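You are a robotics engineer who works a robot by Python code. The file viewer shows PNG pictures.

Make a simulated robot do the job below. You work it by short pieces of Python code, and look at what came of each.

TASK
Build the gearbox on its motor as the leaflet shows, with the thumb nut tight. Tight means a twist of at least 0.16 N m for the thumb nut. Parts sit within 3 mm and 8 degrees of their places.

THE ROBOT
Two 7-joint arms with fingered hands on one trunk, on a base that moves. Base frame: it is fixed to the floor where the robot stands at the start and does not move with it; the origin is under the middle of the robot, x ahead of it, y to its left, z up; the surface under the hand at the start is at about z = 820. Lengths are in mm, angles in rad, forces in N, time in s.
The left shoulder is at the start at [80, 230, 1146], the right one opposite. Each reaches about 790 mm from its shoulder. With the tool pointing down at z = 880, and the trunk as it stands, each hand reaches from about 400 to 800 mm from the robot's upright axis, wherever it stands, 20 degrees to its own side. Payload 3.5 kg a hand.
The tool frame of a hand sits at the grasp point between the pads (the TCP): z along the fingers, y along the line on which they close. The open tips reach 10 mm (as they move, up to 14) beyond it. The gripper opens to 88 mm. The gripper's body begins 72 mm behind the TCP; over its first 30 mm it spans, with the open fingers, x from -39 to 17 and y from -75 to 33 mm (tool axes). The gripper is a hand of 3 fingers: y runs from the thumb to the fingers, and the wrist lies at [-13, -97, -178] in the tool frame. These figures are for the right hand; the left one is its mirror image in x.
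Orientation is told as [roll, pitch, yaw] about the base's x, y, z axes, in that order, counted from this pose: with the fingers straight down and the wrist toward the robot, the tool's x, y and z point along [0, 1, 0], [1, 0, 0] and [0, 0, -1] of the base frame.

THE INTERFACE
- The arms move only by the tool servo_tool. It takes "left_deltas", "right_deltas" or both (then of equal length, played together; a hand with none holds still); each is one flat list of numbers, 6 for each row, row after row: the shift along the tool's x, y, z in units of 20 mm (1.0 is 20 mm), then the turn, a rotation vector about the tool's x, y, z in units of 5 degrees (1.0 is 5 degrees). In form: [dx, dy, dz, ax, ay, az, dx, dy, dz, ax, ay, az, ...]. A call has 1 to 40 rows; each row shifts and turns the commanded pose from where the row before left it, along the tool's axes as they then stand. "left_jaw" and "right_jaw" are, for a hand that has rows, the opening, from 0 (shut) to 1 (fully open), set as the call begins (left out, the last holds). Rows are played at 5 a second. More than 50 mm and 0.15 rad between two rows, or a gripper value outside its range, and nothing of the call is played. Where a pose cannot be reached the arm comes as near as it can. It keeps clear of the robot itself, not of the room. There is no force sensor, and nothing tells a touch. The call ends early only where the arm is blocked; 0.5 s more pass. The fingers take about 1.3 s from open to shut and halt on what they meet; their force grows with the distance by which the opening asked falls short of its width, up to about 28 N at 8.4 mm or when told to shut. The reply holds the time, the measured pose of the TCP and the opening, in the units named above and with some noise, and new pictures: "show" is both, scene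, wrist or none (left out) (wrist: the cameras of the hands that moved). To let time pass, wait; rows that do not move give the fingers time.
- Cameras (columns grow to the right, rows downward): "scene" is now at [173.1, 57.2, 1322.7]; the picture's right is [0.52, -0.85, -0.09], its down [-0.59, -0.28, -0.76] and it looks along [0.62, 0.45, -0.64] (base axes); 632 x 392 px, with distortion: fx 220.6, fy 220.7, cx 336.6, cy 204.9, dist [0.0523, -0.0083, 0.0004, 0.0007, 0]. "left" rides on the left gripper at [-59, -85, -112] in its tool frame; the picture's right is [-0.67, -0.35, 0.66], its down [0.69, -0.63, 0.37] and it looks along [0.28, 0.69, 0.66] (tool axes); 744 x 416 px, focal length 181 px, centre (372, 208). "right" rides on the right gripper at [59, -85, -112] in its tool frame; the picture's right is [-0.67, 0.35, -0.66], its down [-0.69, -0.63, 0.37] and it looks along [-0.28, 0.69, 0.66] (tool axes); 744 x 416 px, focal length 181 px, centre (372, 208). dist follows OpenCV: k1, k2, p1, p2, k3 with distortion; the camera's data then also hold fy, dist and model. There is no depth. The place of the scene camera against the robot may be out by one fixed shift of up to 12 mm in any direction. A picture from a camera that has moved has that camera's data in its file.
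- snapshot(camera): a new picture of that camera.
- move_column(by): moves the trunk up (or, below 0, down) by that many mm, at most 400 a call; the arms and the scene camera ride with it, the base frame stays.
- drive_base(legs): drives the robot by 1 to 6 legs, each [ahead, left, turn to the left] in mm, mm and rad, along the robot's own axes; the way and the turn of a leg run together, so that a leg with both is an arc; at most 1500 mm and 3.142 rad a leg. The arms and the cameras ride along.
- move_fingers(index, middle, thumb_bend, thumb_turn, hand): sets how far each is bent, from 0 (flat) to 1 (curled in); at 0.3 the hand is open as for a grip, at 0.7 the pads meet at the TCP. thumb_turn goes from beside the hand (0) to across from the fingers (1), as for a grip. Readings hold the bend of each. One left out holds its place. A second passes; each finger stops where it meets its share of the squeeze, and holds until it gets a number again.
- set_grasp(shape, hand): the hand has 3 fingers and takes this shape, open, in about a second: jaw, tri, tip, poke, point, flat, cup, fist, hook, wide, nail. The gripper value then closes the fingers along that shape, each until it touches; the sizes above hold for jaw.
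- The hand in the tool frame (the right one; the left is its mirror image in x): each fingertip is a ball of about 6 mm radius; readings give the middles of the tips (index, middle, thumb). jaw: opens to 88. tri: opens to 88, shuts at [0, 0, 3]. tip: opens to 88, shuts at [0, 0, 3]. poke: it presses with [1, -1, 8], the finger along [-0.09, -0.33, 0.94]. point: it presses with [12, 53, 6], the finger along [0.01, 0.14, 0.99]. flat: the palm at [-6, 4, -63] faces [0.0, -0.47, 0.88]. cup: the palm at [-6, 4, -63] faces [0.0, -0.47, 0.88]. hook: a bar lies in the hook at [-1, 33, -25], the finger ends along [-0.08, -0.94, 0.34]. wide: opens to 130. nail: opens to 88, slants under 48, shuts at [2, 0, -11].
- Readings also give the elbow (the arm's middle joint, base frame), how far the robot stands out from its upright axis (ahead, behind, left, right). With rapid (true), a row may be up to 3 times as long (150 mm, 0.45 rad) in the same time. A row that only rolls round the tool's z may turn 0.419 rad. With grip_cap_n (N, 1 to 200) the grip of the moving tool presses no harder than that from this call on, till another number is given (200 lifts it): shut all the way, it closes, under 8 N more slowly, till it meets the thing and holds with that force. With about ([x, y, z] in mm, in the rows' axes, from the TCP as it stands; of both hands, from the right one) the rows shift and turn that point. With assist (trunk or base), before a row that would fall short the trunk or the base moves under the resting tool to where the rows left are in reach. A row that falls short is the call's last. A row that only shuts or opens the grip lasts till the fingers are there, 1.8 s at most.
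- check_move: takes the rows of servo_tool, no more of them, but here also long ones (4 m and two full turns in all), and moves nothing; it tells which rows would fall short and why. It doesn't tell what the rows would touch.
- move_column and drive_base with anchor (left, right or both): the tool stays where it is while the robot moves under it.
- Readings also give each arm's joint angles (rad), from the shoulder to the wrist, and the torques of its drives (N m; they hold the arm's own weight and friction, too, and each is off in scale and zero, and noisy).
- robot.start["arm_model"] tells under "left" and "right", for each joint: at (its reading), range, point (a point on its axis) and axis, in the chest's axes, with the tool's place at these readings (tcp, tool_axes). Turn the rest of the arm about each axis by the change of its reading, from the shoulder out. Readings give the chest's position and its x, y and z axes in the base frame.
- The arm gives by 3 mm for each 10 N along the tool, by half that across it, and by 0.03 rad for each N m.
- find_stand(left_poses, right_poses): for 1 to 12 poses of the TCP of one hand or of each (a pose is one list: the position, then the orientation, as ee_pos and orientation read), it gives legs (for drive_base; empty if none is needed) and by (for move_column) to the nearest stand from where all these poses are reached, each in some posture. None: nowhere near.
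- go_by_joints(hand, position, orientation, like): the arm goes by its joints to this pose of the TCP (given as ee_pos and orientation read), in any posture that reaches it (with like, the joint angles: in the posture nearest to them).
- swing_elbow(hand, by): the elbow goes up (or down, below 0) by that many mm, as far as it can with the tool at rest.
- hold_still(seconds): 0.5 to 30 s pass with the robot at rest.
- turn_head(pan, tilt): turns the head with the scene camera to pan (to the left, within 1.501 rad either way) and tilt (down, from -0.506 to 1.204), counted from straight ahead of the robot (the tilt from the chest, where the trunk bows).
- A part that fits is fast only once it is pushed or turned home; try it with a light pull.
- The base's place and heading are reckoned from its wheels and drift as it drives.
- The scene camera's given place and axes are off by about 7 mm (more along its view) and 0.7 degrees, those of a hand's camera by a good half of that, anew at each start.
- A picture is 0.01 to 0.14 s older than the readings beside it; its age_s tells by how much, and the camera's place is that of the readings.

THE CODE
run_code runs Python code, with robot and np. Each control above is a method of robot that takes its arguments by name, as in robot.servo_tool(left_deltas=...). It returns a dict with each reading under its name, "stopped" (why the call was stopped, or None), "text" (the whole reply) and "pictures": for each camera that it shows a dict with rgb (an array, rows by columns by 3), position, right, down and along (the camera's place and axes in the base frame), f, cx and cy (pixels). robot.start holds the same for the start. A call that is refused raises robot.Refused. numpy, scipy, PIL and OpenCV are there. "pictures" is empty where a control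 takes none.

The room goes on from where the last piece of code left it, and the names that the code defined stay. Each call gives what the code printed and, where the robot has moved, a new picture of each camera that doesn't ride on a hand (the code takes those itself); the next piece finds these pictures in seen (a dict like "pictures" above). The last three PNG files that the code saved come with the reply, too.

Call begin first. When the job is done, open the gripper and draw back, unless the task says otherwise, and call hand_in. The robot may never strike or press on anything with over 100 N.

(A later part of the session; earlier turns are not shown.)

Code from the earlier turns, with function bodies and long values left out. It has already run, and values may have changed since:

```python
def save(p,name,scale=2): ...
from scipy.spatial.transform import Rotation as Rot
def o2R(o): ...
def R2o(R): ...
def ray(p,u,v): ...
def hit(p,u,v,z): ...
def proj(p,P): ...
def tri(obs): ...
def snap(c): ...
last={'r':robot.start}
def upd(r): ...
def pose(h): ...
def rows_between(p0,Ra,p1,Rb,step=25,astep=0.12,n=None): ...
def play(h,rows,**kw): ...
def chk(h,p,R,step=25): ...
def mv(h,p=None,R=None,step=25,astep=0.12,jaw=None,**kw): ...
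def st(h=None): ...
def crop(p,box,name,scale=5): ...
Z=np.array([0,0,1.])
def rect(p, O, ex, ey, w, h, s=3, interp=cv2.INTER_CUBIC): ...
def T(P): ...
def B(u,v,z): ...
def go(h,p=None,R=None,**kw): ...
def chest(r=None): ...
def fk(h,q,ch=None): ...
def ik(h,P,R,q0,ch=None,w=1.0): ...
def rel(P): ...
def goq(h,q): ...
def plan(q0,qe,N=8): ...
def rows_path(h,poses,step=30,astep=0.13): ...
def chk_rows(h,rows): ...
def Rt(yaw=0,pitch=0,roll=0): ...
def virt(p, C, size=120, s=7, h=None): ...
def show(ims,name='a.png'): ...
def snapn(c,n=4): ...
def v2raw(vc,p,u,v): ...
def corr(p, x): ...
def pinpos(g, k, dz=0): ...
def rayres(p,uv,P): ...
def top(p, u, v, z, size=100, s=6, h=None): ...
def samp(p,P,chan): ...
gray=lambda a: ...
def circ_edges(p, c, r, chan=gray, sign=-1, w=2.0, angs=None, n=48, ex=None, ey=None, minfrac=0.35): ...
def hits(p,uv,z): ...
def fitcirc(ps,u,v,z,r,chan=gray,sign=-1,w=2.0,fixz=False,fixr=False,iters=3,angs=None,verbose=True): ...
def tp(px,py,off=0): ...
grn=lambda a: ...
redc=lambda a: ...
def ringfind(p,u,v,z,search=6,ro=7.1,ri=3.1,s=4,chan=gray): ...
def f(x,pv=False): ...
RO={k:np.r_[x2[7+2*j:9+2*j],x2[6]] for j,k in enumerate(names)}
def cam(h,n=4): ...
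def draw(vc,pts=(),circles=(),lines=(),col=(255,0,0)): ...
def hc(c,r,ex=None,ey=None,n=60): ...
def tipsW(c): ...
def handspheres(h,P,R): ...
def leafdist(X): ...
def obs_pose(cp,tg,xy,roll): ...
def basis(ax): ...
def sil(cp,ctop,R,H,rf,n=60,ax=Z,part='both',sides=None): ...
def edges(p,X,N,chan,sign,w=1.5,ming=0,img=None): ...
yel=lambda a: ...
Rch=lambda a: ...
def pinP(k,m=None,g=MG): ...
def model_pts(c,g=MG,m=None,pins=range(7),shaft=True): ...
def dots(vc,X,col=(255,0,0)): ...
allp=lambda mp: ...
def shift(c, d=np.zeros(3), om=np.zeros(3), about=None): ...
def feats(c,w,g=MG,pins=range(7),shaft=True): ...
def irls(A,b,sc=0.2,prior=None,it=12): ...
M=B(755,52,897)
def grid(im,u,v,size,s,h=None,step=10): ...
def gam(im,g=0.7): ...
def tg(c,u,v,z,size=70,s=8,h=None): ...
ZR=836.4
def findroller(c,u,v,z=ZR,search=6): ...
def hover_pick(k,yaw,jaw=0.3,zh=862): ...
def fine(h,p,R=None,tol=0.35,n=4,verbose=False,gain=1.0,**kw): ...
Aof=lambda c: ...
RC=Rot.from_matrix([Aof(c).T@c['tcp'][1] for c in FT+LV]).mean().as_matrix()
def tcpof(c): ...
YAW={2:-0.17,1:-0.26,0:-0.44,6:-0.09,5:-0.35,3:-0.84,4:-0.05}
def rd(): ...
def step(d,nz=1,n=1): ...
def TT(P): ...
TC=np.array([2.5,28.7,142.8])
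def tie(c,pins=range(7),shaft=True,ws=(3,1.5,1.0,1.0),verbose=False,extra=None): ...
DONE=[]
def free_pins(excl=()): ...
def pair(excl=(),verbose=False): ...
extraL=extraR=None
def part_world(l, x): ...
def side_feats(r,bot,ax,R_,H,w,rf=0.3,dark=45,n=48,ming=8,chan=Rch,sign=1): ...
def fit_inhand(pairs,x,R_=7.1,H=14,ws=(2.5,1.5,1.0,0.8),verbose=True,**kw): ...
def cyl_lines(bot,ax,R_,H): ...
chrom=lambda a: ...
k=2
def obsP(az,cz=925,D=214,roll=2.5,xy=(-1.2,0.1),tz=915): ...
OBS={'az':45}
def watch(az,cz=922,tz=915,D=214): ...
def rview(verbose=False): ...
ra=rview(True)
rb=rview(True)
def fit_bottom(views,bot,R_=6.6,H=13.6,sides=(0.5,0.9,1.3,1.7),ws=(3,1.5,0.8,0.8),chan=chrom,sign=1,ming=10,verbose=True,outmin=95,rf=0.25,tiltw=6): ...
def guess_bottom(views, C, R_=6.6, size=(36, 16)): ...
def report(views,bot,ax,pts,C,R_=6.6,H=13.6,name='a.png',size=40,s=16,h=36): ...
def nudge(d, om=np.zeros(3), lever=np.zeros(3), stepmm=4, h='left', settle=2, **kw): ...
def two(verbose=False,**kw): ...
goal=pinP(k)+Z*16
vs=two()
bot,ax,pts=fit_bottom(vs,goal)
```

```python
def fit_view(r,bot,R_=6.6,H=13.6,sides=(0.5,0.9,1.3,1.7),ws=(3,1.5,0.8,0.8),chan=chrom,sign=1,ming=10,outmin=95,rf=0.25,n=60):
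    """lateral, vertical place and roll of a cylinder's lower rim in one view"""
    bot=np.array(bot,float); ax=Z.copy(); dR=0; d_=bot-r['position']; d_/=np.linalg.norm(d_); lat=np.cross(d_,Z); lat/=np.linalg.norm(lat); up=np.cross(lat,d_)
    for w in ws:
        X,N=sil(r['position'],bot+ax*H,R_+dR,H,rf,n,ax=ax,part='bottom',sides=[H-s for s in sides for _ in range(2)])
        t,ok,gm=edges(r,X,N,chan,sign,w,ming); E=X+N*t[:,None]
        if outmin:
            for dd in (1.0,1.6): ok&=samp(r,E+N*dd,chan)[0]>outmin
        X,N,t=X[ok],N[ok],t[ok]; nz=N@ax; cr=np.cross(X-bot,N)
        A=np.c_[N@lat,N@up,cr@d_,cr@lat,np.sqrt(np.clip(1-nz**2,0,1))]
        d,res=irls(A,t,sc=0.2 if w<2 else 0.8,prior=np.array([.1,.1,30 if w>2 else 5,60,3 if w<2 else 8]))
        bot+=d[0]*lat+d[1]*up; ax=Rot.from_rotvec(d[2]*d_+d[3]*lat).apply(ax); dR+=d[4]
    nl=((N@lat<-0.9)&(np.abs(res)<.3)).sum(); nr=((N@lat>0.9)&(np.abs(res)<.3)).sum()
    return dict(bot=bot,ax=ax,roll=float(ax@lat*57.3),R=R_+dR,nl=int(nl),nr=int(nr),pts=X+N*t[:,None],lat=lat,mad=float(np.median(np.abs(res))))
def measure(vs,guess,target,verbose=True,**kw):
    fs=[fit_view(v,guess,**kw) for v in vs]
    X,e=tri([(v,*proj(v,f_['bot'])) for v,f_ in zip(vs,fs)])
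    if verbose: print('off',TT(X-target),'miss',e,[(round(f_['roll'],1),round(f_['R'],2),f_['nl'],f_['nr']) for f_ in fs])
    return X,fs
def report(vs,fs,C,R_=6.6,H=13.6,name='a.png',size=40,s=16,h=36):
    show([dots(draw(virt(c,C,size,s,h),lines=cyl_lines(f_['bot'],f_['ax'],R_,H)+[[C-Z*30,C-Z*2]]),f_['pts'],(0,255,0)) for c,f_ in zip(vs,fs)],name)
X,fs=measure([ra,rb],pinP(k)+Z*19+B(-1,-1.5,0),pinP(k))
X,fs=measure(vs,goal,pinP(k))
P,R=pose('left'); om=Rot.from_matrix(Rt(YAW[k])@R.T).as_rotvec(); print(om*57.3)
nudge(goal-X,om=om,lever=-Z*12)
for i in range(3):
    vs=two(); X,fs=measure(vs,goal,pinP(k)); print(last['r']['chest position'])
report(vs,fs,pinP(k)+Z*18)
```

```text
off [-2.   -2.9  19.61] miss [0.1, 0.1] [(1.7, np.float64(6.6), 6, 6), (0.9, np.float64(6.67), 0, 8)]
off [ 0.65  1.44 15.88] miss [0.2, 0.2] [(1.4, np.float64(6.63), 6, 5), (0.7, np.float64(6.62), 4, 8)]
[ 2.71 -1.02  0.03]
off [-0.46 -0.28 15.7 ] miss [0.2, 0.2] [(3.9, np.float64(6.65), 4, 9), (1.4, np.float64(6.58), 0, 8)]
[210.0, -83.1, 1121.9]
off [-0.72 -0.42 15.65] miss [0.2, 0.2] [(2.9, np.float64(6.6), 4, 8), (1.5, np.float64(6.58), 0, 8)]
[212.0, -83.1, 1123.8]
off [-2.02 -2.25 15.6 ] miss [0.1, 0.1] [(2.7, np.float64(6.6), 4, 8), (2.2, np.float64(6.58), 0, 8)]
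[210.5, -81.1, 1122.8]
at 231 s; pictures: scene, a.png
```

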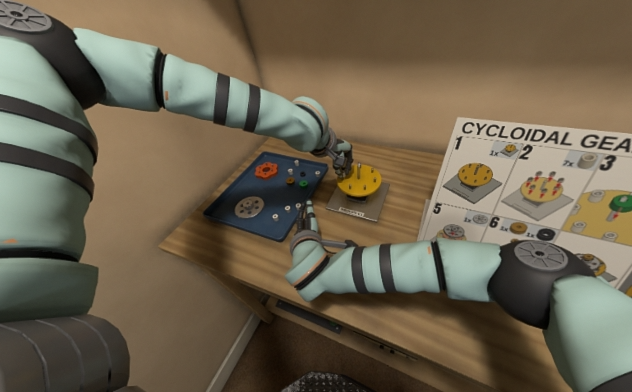

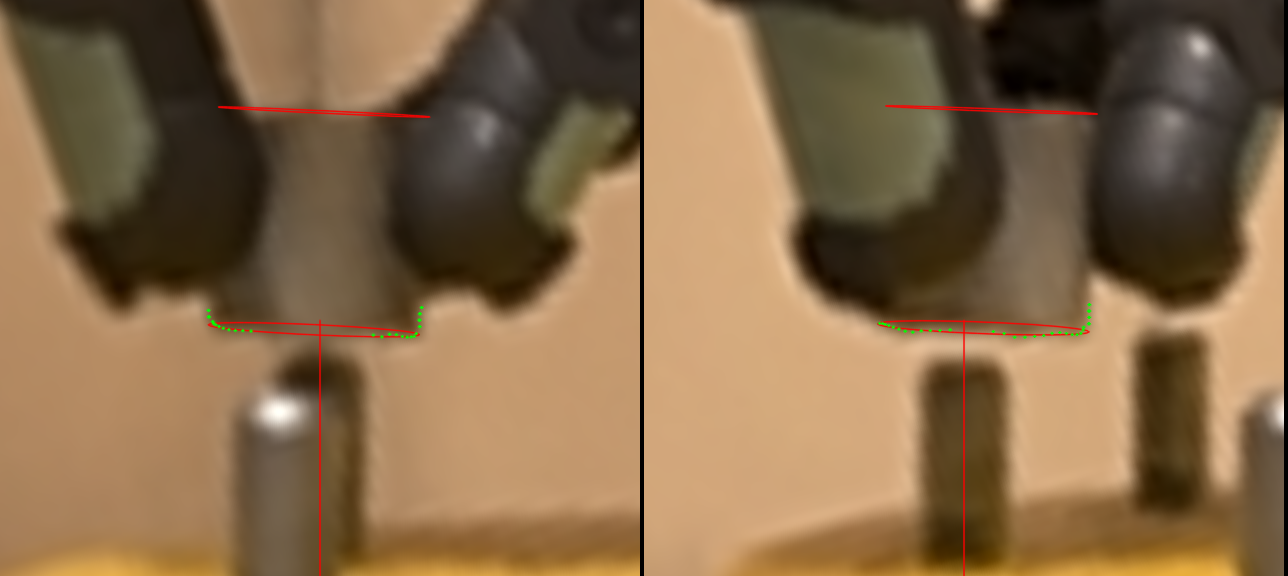

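```python
def lview(excl=(),verbose=False): return tie(cam('left',4),pins=free_pins(excl),shaft=False,verbose=verbose,extra=extraL)
def to_l(l,X): return Aof(l).T@(X-l['position'])
def from_l(l,x): return l['position']+Aof(l)@x
def obs1(guess,excl=(),lfun=None,**kw):
    l=(lfun or lview)(excl); r=rview(); f_=fit_view(r,guess,**kw); return dict(l=l,r=r,f=f_)
def solve_x(O):
    A=np.zeros((3,3));b=np.zeros(3);rays=[]
    for o in O:
        p=to_l(o['l'],o['r']['position']); d=to_l(o['l'],o['f']['bot'])-p; d/=np.linalg.norm(d); Mx=np.eye(3)-np.outer(d,d); A+=Mx; b+=Mx@p; rays.append((p,d))
    x=np.linalg.solve(A,b); return x,[round(float(np.linalg.norm(np.cross(x-p,d))),2) for p,d in rays]
def where(o,x):
    X=from_l(o['l'],x); p=o['r']['position']; d=o['f']['bot']-p; d/=np.linalg.norm(d); Xr=p+d*((X-p)@d); return Xr,np.linalg.norm(Xr-X)
def info(o): f_=o['f']; return (round(f_['roll'],1),round(float(f_['R']),2),f_['nl'],f_['nr'])
EX=(1,2,3)
O=[obs1(goal,EX)]
for az in (45,12,45):
    watch(az); O.append(obs1(goal,EX))
x,miss=solve_x(O); print(x,miss,[info(o) for o in O])
for i in range(3): print(TT(from_l(O[-1]['l'],solve_x(O[i:i+2])[0])-pinP(k)))
for o in O: print(TT(where(o,x)[0]-pinP(k)))
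```

```text
[ 10.86  32.17 149.69] [0.2, 0.19, 0.19, 0.36] [(2.2, 6.57, 0, 8), (4.6, 6.59, 2, 8), (3.4, 6.6, 0, 8), (4.2, 6.53, 4, 6)]
[-0.21 -0.96 15.38]
[ 0.15 -0.42 15.36]
[-0.17 -0.57 15.63]
[-0.06 -1.39 15.52]
[-0.23 -0.64 15.55]
[-0.27 -0.96 15.62]
[-0.25 -0.69 15.85]
at 237 s; pictures: scene
```

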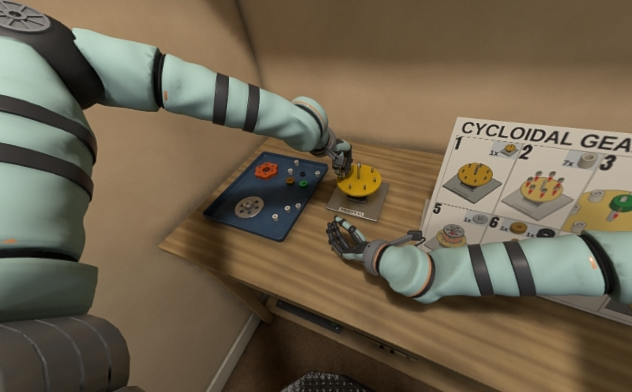

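```python
def align(o,x,goal,excl,tol=0.25,n=4,om=None,lever=-Z*12,lfun=None,**kw):
    X,_=where(o,x)
    for i in range(n):
        e=goal-X
        if om is None and np.hypot(*e[:2])<tol and abs(e[2])<0.6: break
        nudge(e,om=np.zeros(3) if om is None else om,lever=lever,settle=3); om=None
        o=obs1(goal,excl,lfun,**kw); X,dd=where(o,x); print('  align',TT(X-goal),round(dd,2),info(o))
    return o,X
o=O[-1]; om=np.cross(o['f']['lat']*np.radians(3.5),Z)
o,X=align(o,x,pinP(k)+Z*15.2,EX,om=om)
ims=[virt(o['r'],pinP(k)+Z*15,36,11)]
for i in range(3):
    nudge(-Z*2,stepmm=1); X=X-Z*2; o=obs1(X,EX); Xp=from_l(o['l'],x); print(TT(Xp-pinP(k)),TT(o['f']['bot']-pinP(k)),info(o))
    ims.append(draw(virt(o['r'],pinP(k)+Z*15,36,11),lines=cyl_lines(Xp,Z,6.6,13.6)))
    if o['f']['bot'][2]-Xp[2]>1.0: break
show(ims)
```

```text
align [ 0.14 -0.4  -0.86] 0.66 (1.3, 6.57, 4, 8)
  align [ 0.11 -0.23 -0.83] 0.61 (1.2, 6.56, 2, 8)
  align [-0.86  0.85  0.42] 0.5 (3.1, 6.59, 4, 9)
  align [-0.   -0.23  0.71] 0.81 (3.9, 6.54, 2, 8)
[ 1.16 -0.95 13.91] [ 0.55 -0.62 13.65] (1.6, 6.58, 2, 8)
[ 0.75 -1.61 12.27] [ 0.39 -0.47 12.35] (2.6, 6.6, 2, 8)
[ 0.74 -1.19  9.27] [ 0.27 -0.46  9.4 ] (-2.3, 6.59, 0, 9)
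at 244 s; pictures: scene, a.png
```

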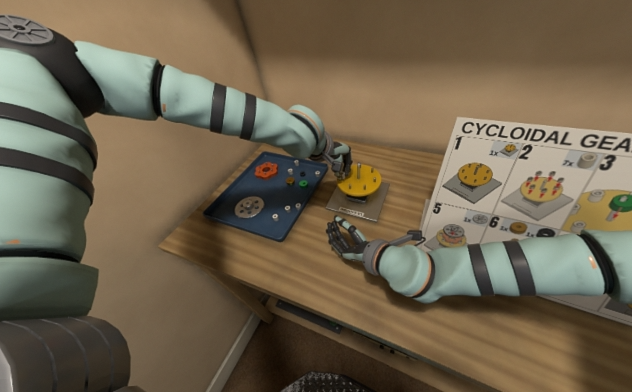

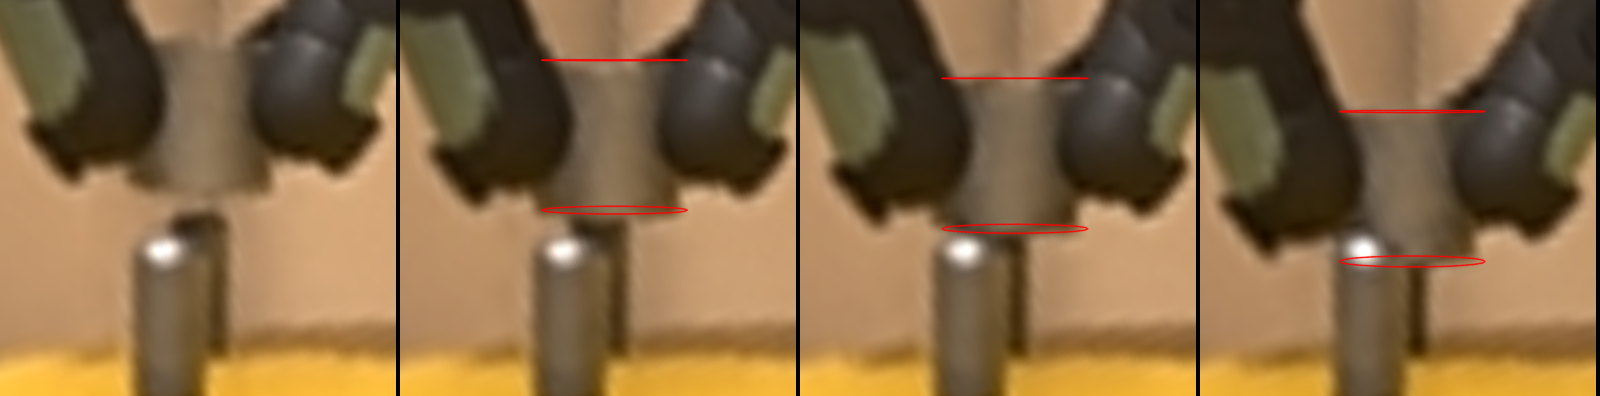

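```python
nudge(-Z*5.5,stepmm=1.5); ims=[virt(rview(),pinP(k)+Z*15,40,10)]
play('left',[[0]*6]*3,left_jaw=0.19); ims.append(virt(rview(),pinP(k)+Z*15,40,10))
nudge(Z*20,stepmm=5); DONE.append(k)
go('left',pose('left')[0]+Z*45,Rt(YAW[k]))
r_=rview(True); ims.append(virt(r_,pinP(k)+Z*15,40,10)); l_=lview(verbose=True); ims.append(virt(l_,pinP(k)+Z*10,40,10))
show(ims)
```

```text
tie right [-0.9  0.4  0.9] [-0.02  0.07  0.12] 199 inl 182 0.09
tie left [1.3 2.5 0.1] [ 0.04 -0.07 -0.05] 175 inl 148 0.13
at 249 s; pictures: scene, a.png
```

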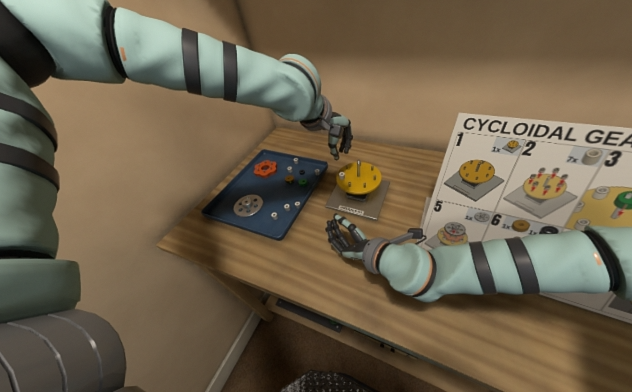

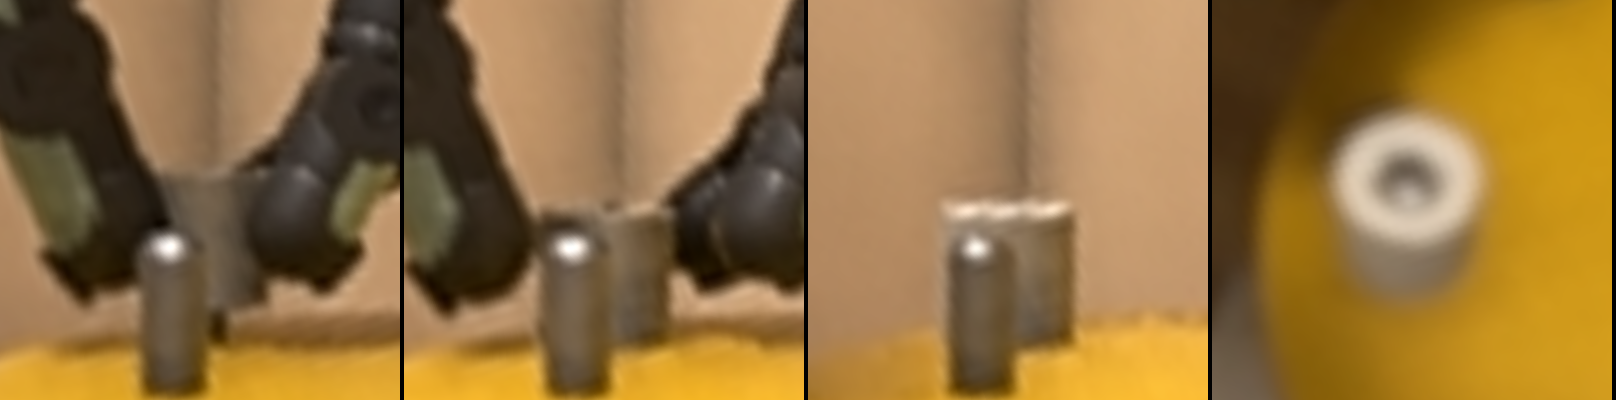

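```python
def roller_feats(c,w):
    out=[]
    for k_ in DONE:
        X,N=sil(c['position'],pinP(k_)+Z*13.7,6.6,13.7,0.3,16,part='top' if c['hand']=='right' else 'both',sides=[3,6,9,11])
        t,ok,gm=edges(c,X,N,chrom if c['hand']=='right' else yel,1,min(w,1.5),12)
        out+=[('roller',k_,X[i],N[i],t[i]) for i in np.where(ok)[0]]
    return out
extraL=extraR=roller_feats
def camavg():
    # left picture whose camera place is averaged with the TCP reading
    upd(robot.hold_still(seconds=0.5)); c=cam('left',3); P,R=tcpof(c); c['position']=c['position']+0.5*(c['tcp'][0]-P); return c
def findring(c,u,v,search=5):
    u,v,mx=ringfind(c,u,v,ZR,search,ro=6.9,ri=3.0,s=6); return B(u,v,ZR),mx
def pick_roller(name,yaw,jaw=0.28,zg=835.8,close=True,dy=1.3,dx=0.0):
    u,v,_=RO[name]; R=Rt(yaw); p0=T(pose('left')[0])
    if p0[1]<150: go('left',B(max(p0[0],700),170,975),R,jaw=jaw)
    go('left',B(u,v,895),R,jaw=jaw); go('left',B(u,v,856),R,step=12)
    c=camavg(); X,mx=findring(c,u,v); P,Rc=tcpof(c); print('ring',T(X),round(mx,2),'tcp',T(P),'elbow',T(last['r']['left_elbow']))
    v1=draw(virt(c,X,60,7),lines=[hc(X,6.6)])
    if mx<0.6: show([v1]); raise RuntimeError('no ring')
    g=X+R[:,1]*dy+R[:,0]*dx; g[2]=zg
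    d=g-P; nudge([d[0],d[1],0]); nudge([0,0,d[2]],stepmm=5)
    c=camavg(); X2,mx=findring(c,*T(X)[:2],search=3); P,Rc=tcpof(c); print('ring in tool',Rc.T@(X2-P),round(mx,2),'z',P[2].round(1))
    v2=draw(virt(c,X2,60,7),lines=[hc(X2,6.6)])
    if not close: show([v1,v2]); return
    e=X2+R[:,1]*dy+R[:,0]*dx-P; e[2]=np.clip(zg-P[2],-1,1)*0.6
    if np.hypot(*e[:2])>1.0: e[:2]*=min(1,2.5/np.hypot(*e[:2])); nudge(e*0.8)
    grab(8,[v1,v2])
def grab(cap,ims=(),lift=30):
    play('left',[[0]*6],left_jaw=0,grip_cap_n=cap); upd(robot.hold_still(seconds=0.5))
    w0=last['r']['left_gripper_width']; nudge(Z*lift,stepmm=6); c=cam('left',3)
    print('width',w0,last['r']['left_gripper_width'],last['r']['left_fingertips'])
    show(list(ims)+[virt(c,tcpof(c)[0]-Z*4,60,7)],'p.png')
def hover_pin(k,hz=30,inhand=(0,-0.5,12.0),yaw=None):
    R=Rt(YAW[k] if yaw is None else yaw); p0=T(pose('left')[0])
    go('left',B(p0[0],p0[1],930),R); go('left',B(max(p0[0],700),160,980),R)
    tgt=pinP(k)-B(1.2,1.0,0)
    go('left',tgt+Z*83,R); go('left',tgt+Z*(hz+1),R,step=10); upd(robot.hold_still(seconds=0.5))
def measure_roller(k,excl,guess=None,**kw):
    l=lview(excl); P,R=tcpof(l); g=P+R@np.array([0,-0.5,11.5]) if guess is None else guess
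    if OBS['az']!=45: watch(45)
    O=[obs1(g,excl,**kw)]; g=O[0]['f']['bot']; watch(12); O.append(obs1(g,excl,**kw)); watch(45); O.append(obs1(g,excl,**kw))
    x,miss=solve_x(O); X,_=where(O[-1],x); print('miss',miss,[info(o) for o in O],'off',TT(X-pinP(k)),'in tool',RC.T@(x-TC))
    report([o['r'] for o in O],[o['f'] for o in O],pinP(k)+Z*18,size=36,s=14,name='m.png')
    return O,x
pick_roller('r6',0.0)
k=1; hover_pin(k); EX=(1,); O,x=measure_roller(k,EX)
```

```text
ring [599.9 238.5 836.4] 0.83 tcp [595.4 238.7 859.3] elbow [ 308.6  388.7 1204.4]
ring in tool [ 0.37 -0.82 -1.  ] 0.75 z 835.4
width 5.0 4.5 [[-7.2, 10.1, 3.1], [7.5, 8.8, 3.7], [0.2, -8.8, 2.5]]
miss [0.16, 0.22, 0.07] [(1.5, 6.62, 0, 2), (0.4, 6.57, 0, 8), (1.0, 6.61, 0, 6)] off [ 0.12 -1.57 19.94] in tool [-2.36  0.31  9.7 ]
at 270 s; pictures: scene, p.png, m.png
```

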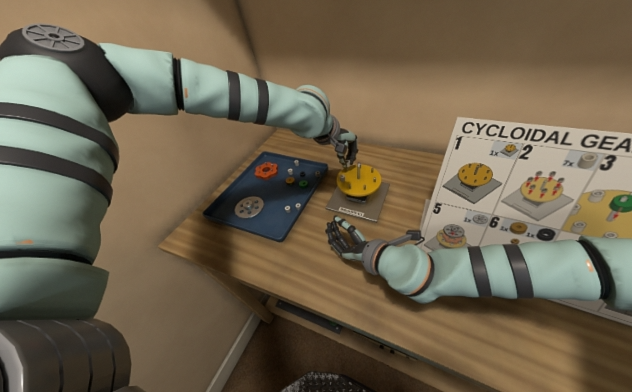

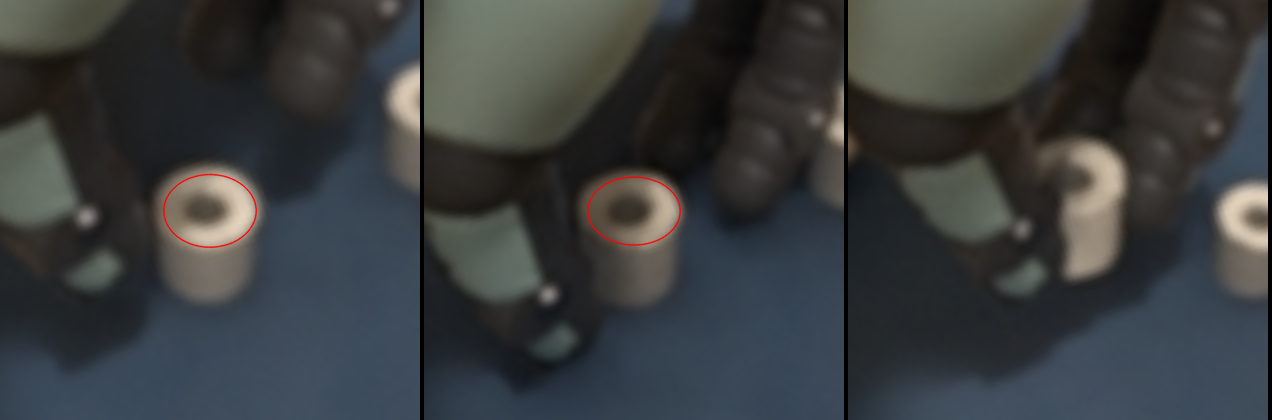

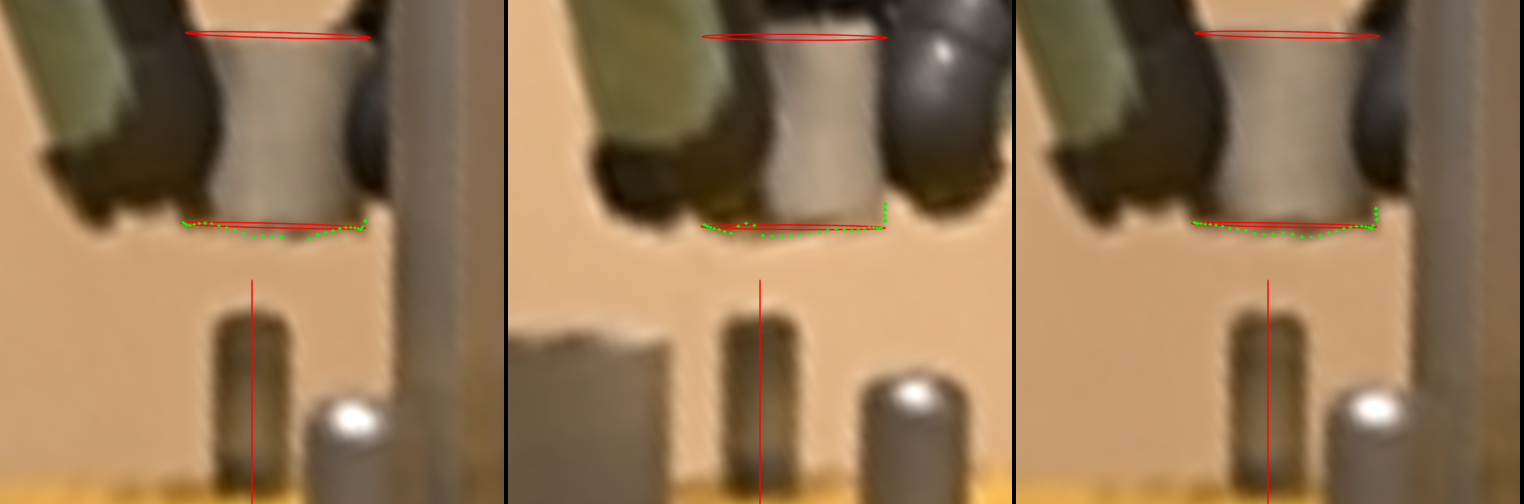

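```python
ZR=837.5
def insert_roller(k,O,x,EX,hz=15.3,**kw):
    o,X=align(O[-1],x,pinP(k)+Z*hz,EX,tol=0.4,n=4,**kw)
    C=pinP(k)+Z*15; ims=[virt(o['r'],C,36,10)]; ok=True
    e=pinP(k)-X; e[2]=0
    for i,dz in enumerate((3.0,2.5)):
        nudge(-Z*dz+(e*0.7 if i==0 else 0),stepmm=1.5); X=X-Z*dz; o=obs1(X,EX,**kw); Xp=from_l(o['l'],x); print('  down',TT(Xp-pinP(k)),TT(o['f']['bot']-pinP(k)),info(o))
        ims.append(draw(virt(o['r'],C,36,10),lines=cyl_lines(Xp,Z,6.6,13.6)))
    show(ims,'i.png'); return o,Xp
def release_roller(k,Xp,jaw=0.19,zrel=4.5):
    nudge(-Z*(Xp[2]-M[2]-zrel),stepmm=1.5); C=pinP(k)+Z*15; ims=[virt(rview(),C,40,10)]
    play('left',[[0]*6]*3,left_jaw=jaw); ims.append(virt(rview(),C,40,10))
    nudge(Z*20,stepmm=5); DONE.append(k)
    go('left',pose('left')[0]+Z*48)
    ims.append(virt(rview(),C,40,10)); ims.append(virt(lview(),C-Z*5,40,10)); show(ims,'r.png')
o,Xp=insert_roller(k,O,x,EX)
```

```text
align [-0.21 -0.37 -1.01] 0.36 (0.9, 6.58, 0, 4)
  align [ 0.2   0.3  -0.69] 0.31 (3.3, 6.56, 0, 6)
  align [-0.   -0.34 -0.41] 0.32 (2.6, 6.6, 0, 6)
  down [-0.72  0.01 12.89] [-0.75  0.35 12.49] (-1.2, 6.57, 0, 2)
  down [-0.1   0.34 10.35] [-0.28 -0.03 10.32] (-0.5, 6.65, 2, 4)
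at 276 s; pictures: scene, i.png
```

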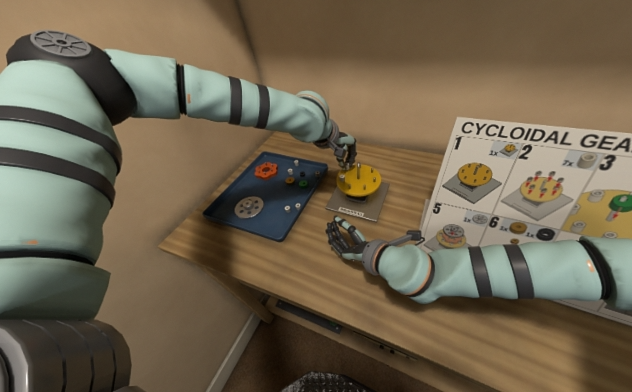

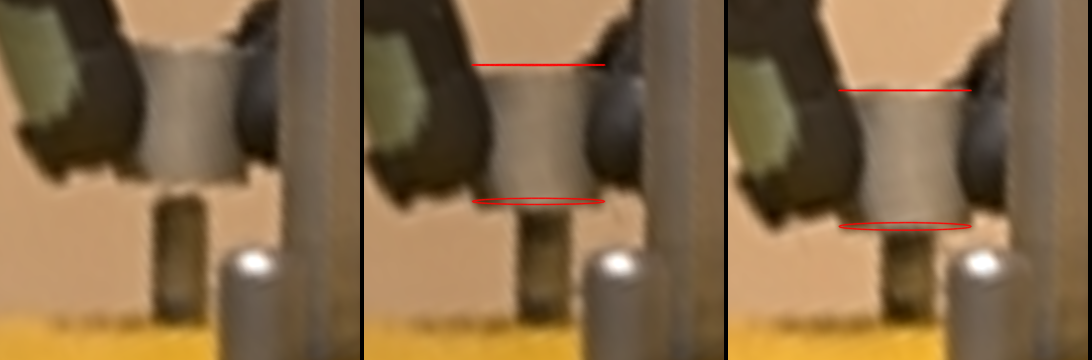

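```python
release_roller(k,Xp,zrel=5.5)
pick_roller('r5',0.3,zg=837.5)
k=0; hover_pin(k,hz=31); EX=(0,); O,x=measure_roller(k,EX)
```

```text
ring [637.  219.7 837.5] 0.66 tcp [634.2 222.4 855.7] elbow [ 374.   362.1 1213.2]
ring in tool [ 1.74 -2.43  0.4 ] 0.8 z 837.9
width 4.1 4.1 [[-8.0, 7.9, 3.2], [7.7, 8.2, 4.2], [-1.5, -10.8, 2.5]]
miss [0.02, 0.02, 0.03] [(0.9, 6.68, 9, 8), (-0.5, 6.72, 8, 8), (0.9, 6.75, 9, 8)] off [-3.24 -0.77 19.19] in tool [-1.8  -0.88 13.  ]
at 304 s; pictures: scene, r.png, p.png, m.png
```

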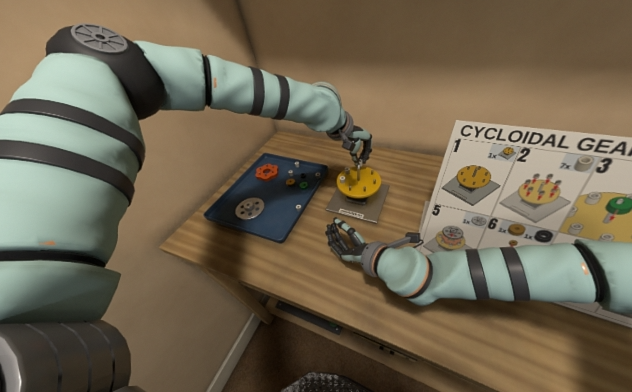

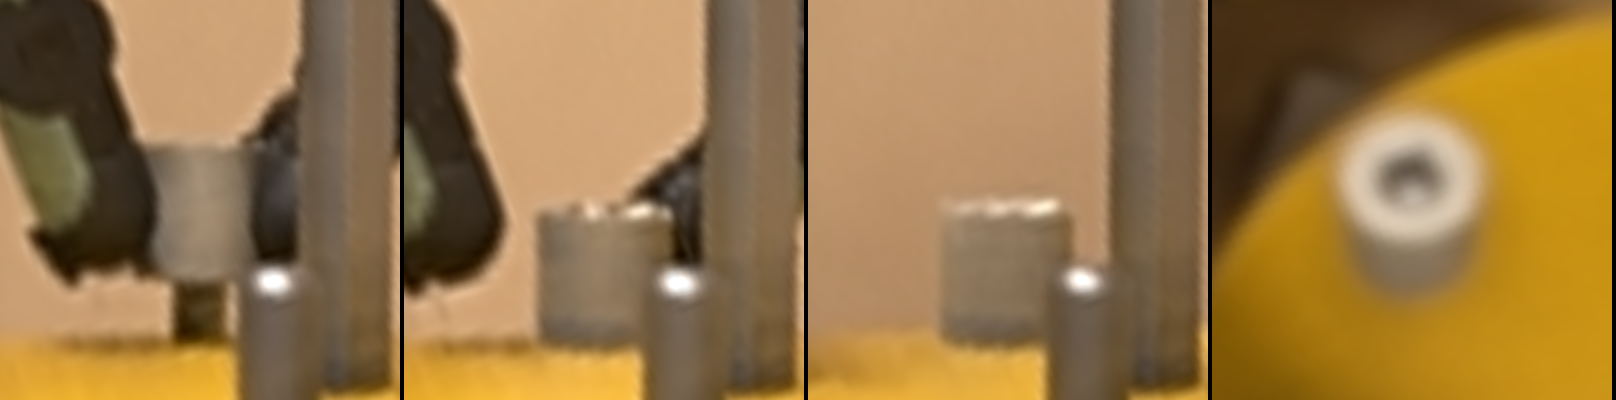

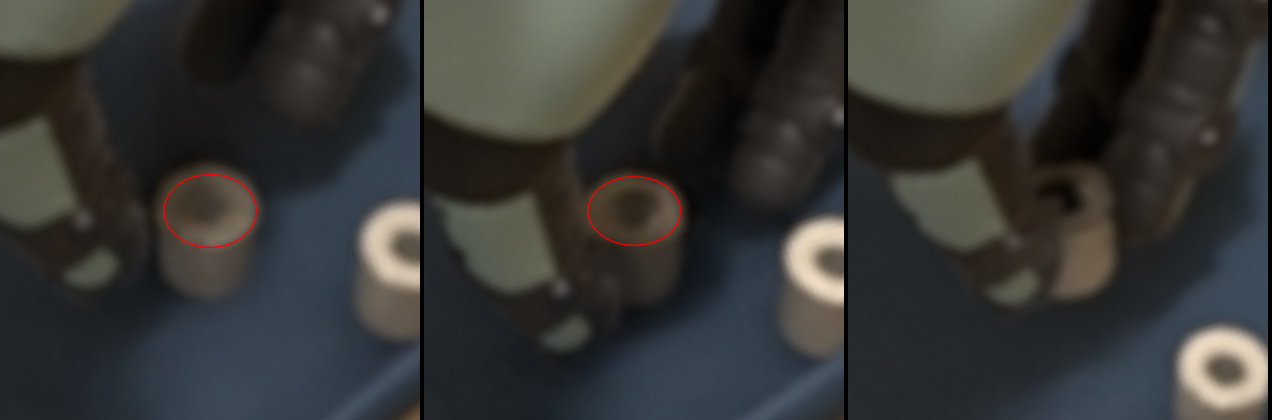

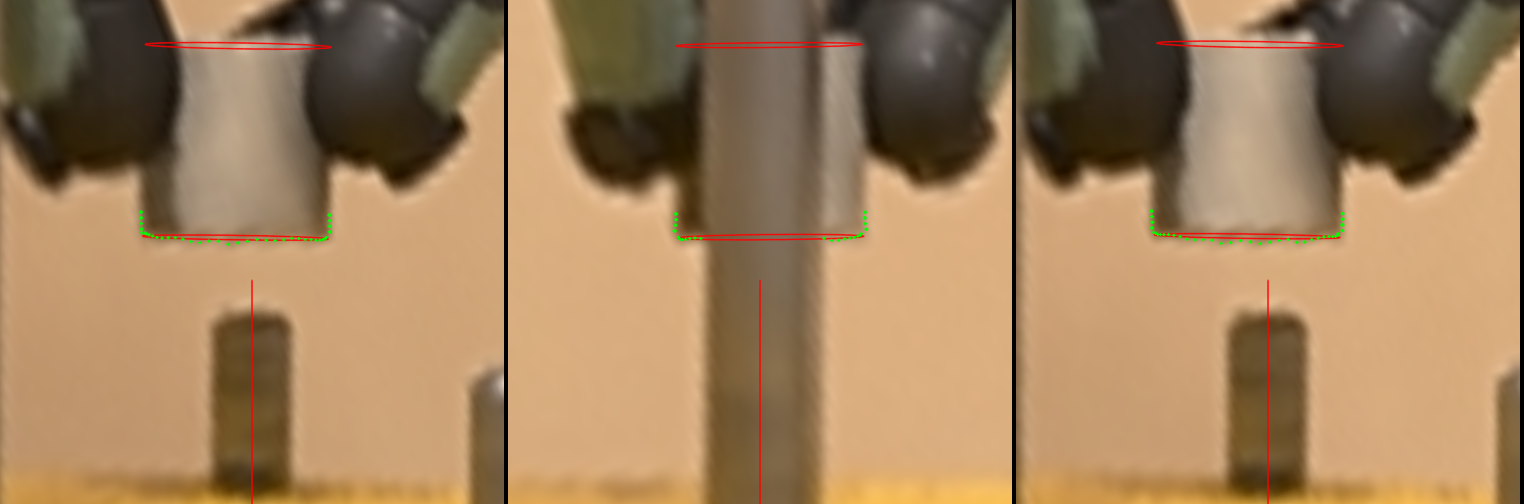

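```python
o,Xp=insert_roller(k,O,x,EX)
```

```text
align [ 0.09 -0.42 -0.79] 0.17 (0.2, 6.71, 9, 8)
  align [-0.27 -0.14  1.13] 0.04 (1.1, 6.7, 8, 8)
  align [ 0.18  0.37 -0.48] 0.18 (1.9, 6.68, 9, 8)
  align [-0.56 -0.61 -0.18] 0.21 (1.1, 6.71, 9, 8)
  down [-0.46  0.15 12.66] [-1.13  0.15 13.11] (0.6, 6.68, 9, 8)
  down [ 0.09  0.12 10.43] [-0.71 -0.32 10.87] (0.2, 6.64, 9, 8)
at 310 s; pictures: scene, i.png
```

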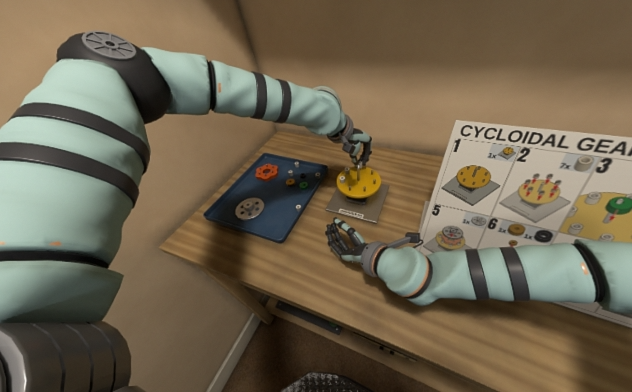

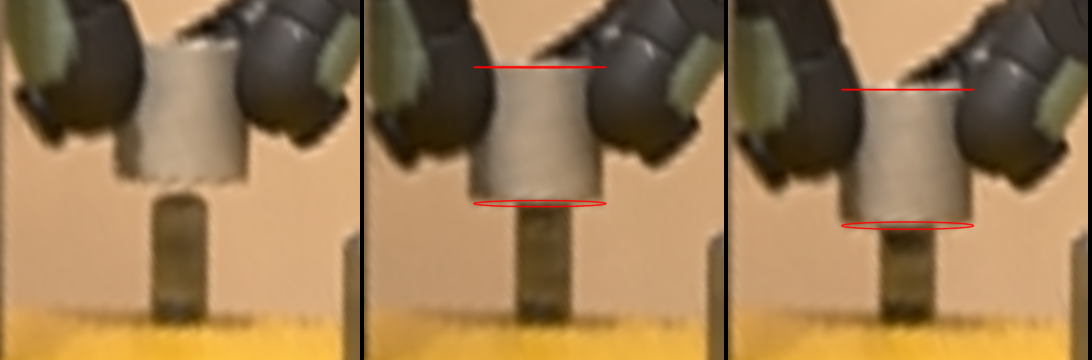

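```python
release_roller(k,Xp,zrel=3.5)
pick_roller('r3',0.12,zg=837.5,jaw=0.26)
k=6; hover_pin(k,hz=31); EX=(6,); O,x=measure_roller(k,EX,R_=6.7)
```

```text
ring [799.9 204.5 837.5] 0.65 tcp [797.9 203.5 858.2] elbow [ 472.6  289.9 1193.1]
ring in tool [ 0.93 -1.19  1.35] 0.81 z 838.9
width 5.8 6.5 [[-6.3, 8.0, 3.3], [6.9, 10.8, 4.5], [0.3, -8.4, 1.9]]
miss [0.29, 0.07, 0.24] [(-2.7, 6.68, 9, 8), (-1.3, 6.65, 8, 8), (-2.2, 6.63, 8, 8)] off [ 0.71  4.21 20.89] in tool [ 1.77  1.11 13.09]
at 335 s; pictures: scene, r.png, p.png, m.png
```

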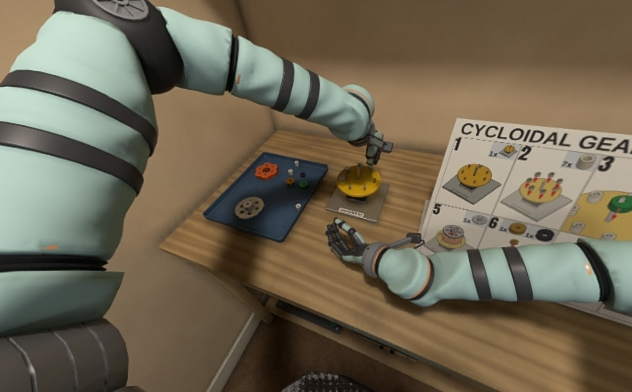

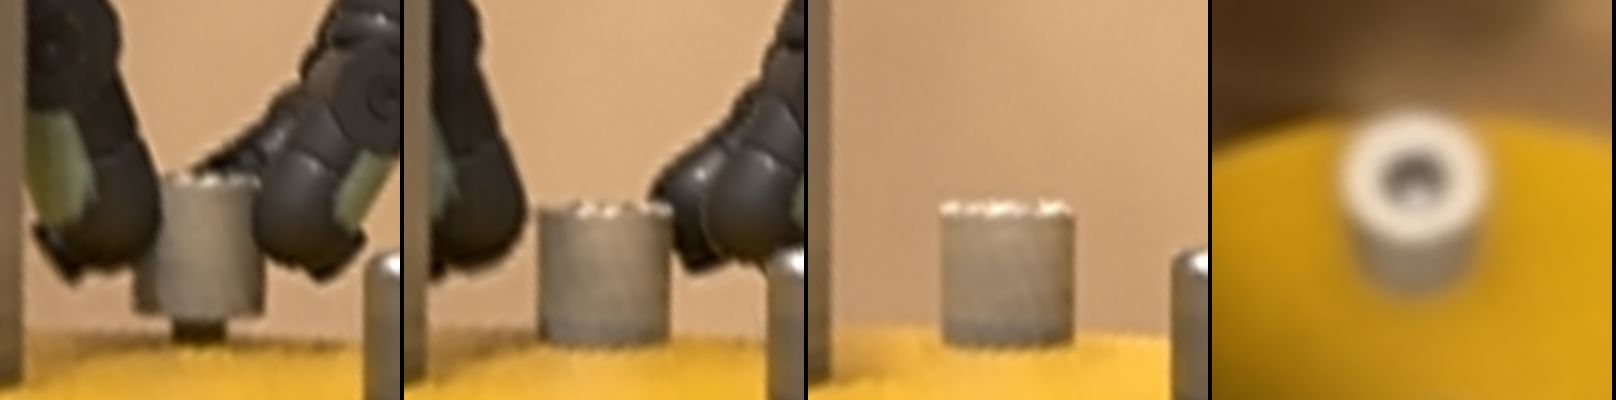

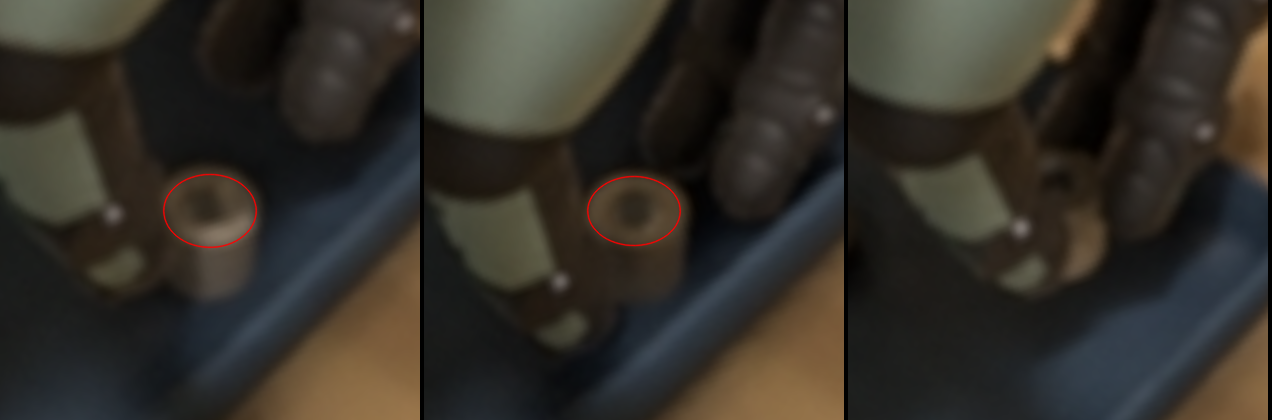

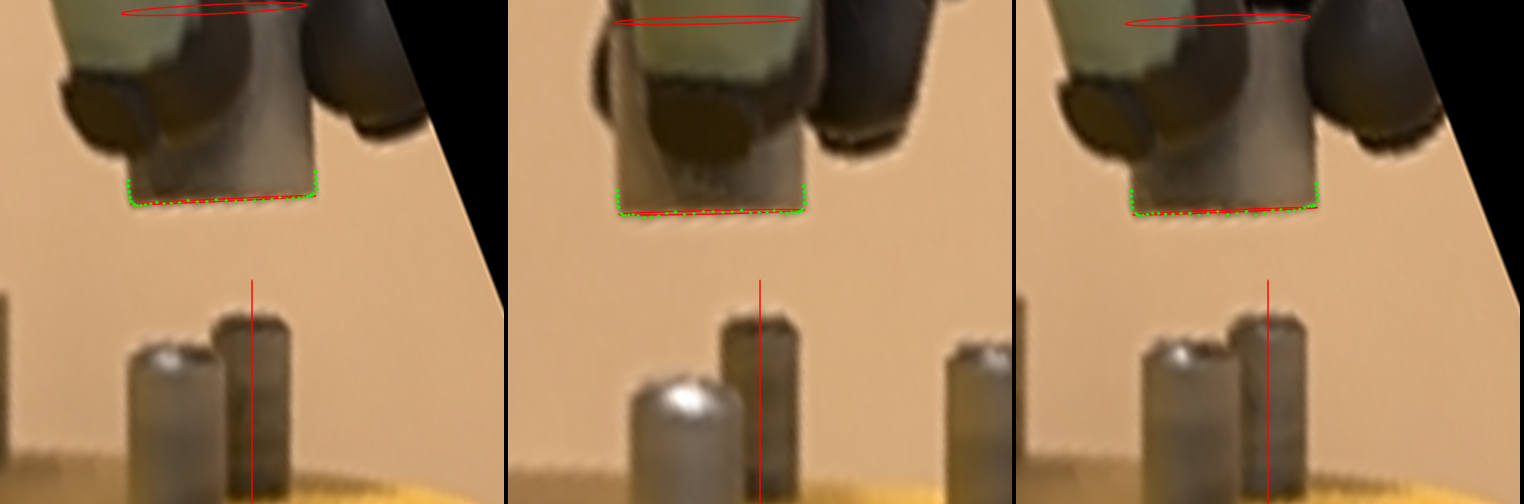

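```python
o,Xp=insert_roller(k,O,x,EX,R_=6.7)
```

```text
align [-0.91 -1.62  0.12] 0.23 (-2.0, 6.78, 9, 8)
  align [-0.9   0.54  0.07] 0.61 (-1.5, 6.7, 9, 8)
  align [ 0.62 -0.78  0.13] 0.31 (-1.5, 6.73, 9, 8)
  align [ 0.63 -0.89  0.13] 0.27 (-1.9, 6.73, 9, 8)
  down [-0.15 -0.1  11.72] [-0.15  0.29 12.3 ] (0.8, 6.73, 9, 8)
  down [0.31 0.61 9.25] [-0.13  0.22  9.58] (0.0, 6.73, 0, 8)
at 341 s; pictures: scene, i.png
```

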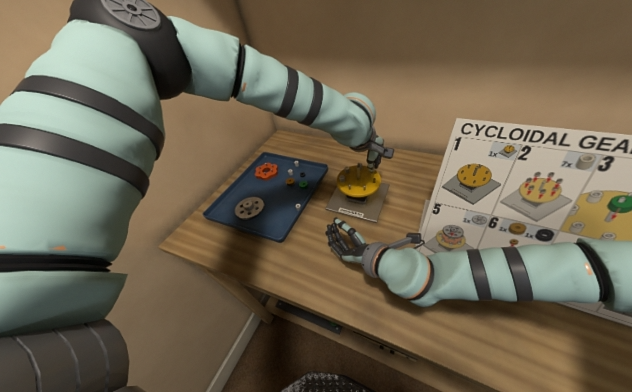

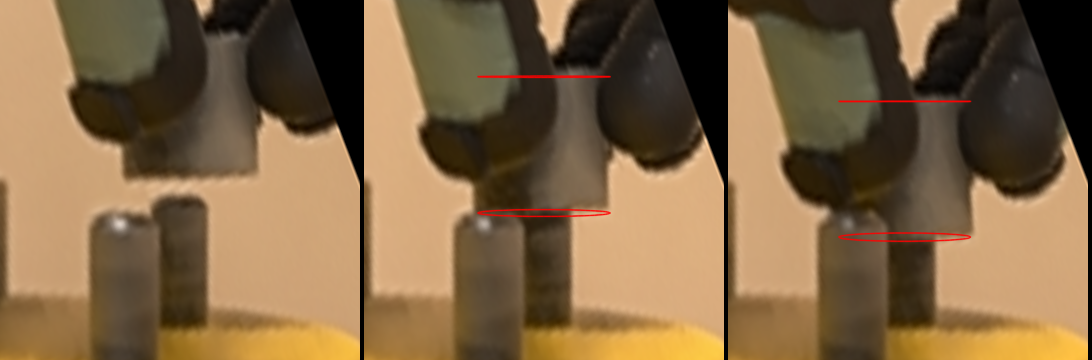

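```python
release_roller(k,Xp,zrel=3.5)
pick_roller('r2',0.35,zg=837.5,jaw=0.26)
k=5; hover_pin(k,hz=32); EX=(5,); O,x=measure_roller(k,EX,R_=6.7)
```

```text
ring [783.2 296.9 837.5] 0.73 tcp [783.  296.9 857.8] elbow [ 446.8  317.1 1193.4]
ring in tool [ 1.28 -1.7  -1.82] 0.81 z 835.7
width 4.5 5.5 [[-6.8, 10.8, 2.8], [7.3, 9.3, 4.6], [-1.4, -9.9, 3.0]]
miss [0.2, 0.01, 0.21] [(0.1, 6.76, 8, 8), (-1.0, 6.76, 6, 8), (-1.0, 6.75, 8, 8)] off [-2.6  -1.42 22.86] in tool [-0.78  0.99 12.12]
at 370 s; pictures: scene, r.png, p.png, m.png
```

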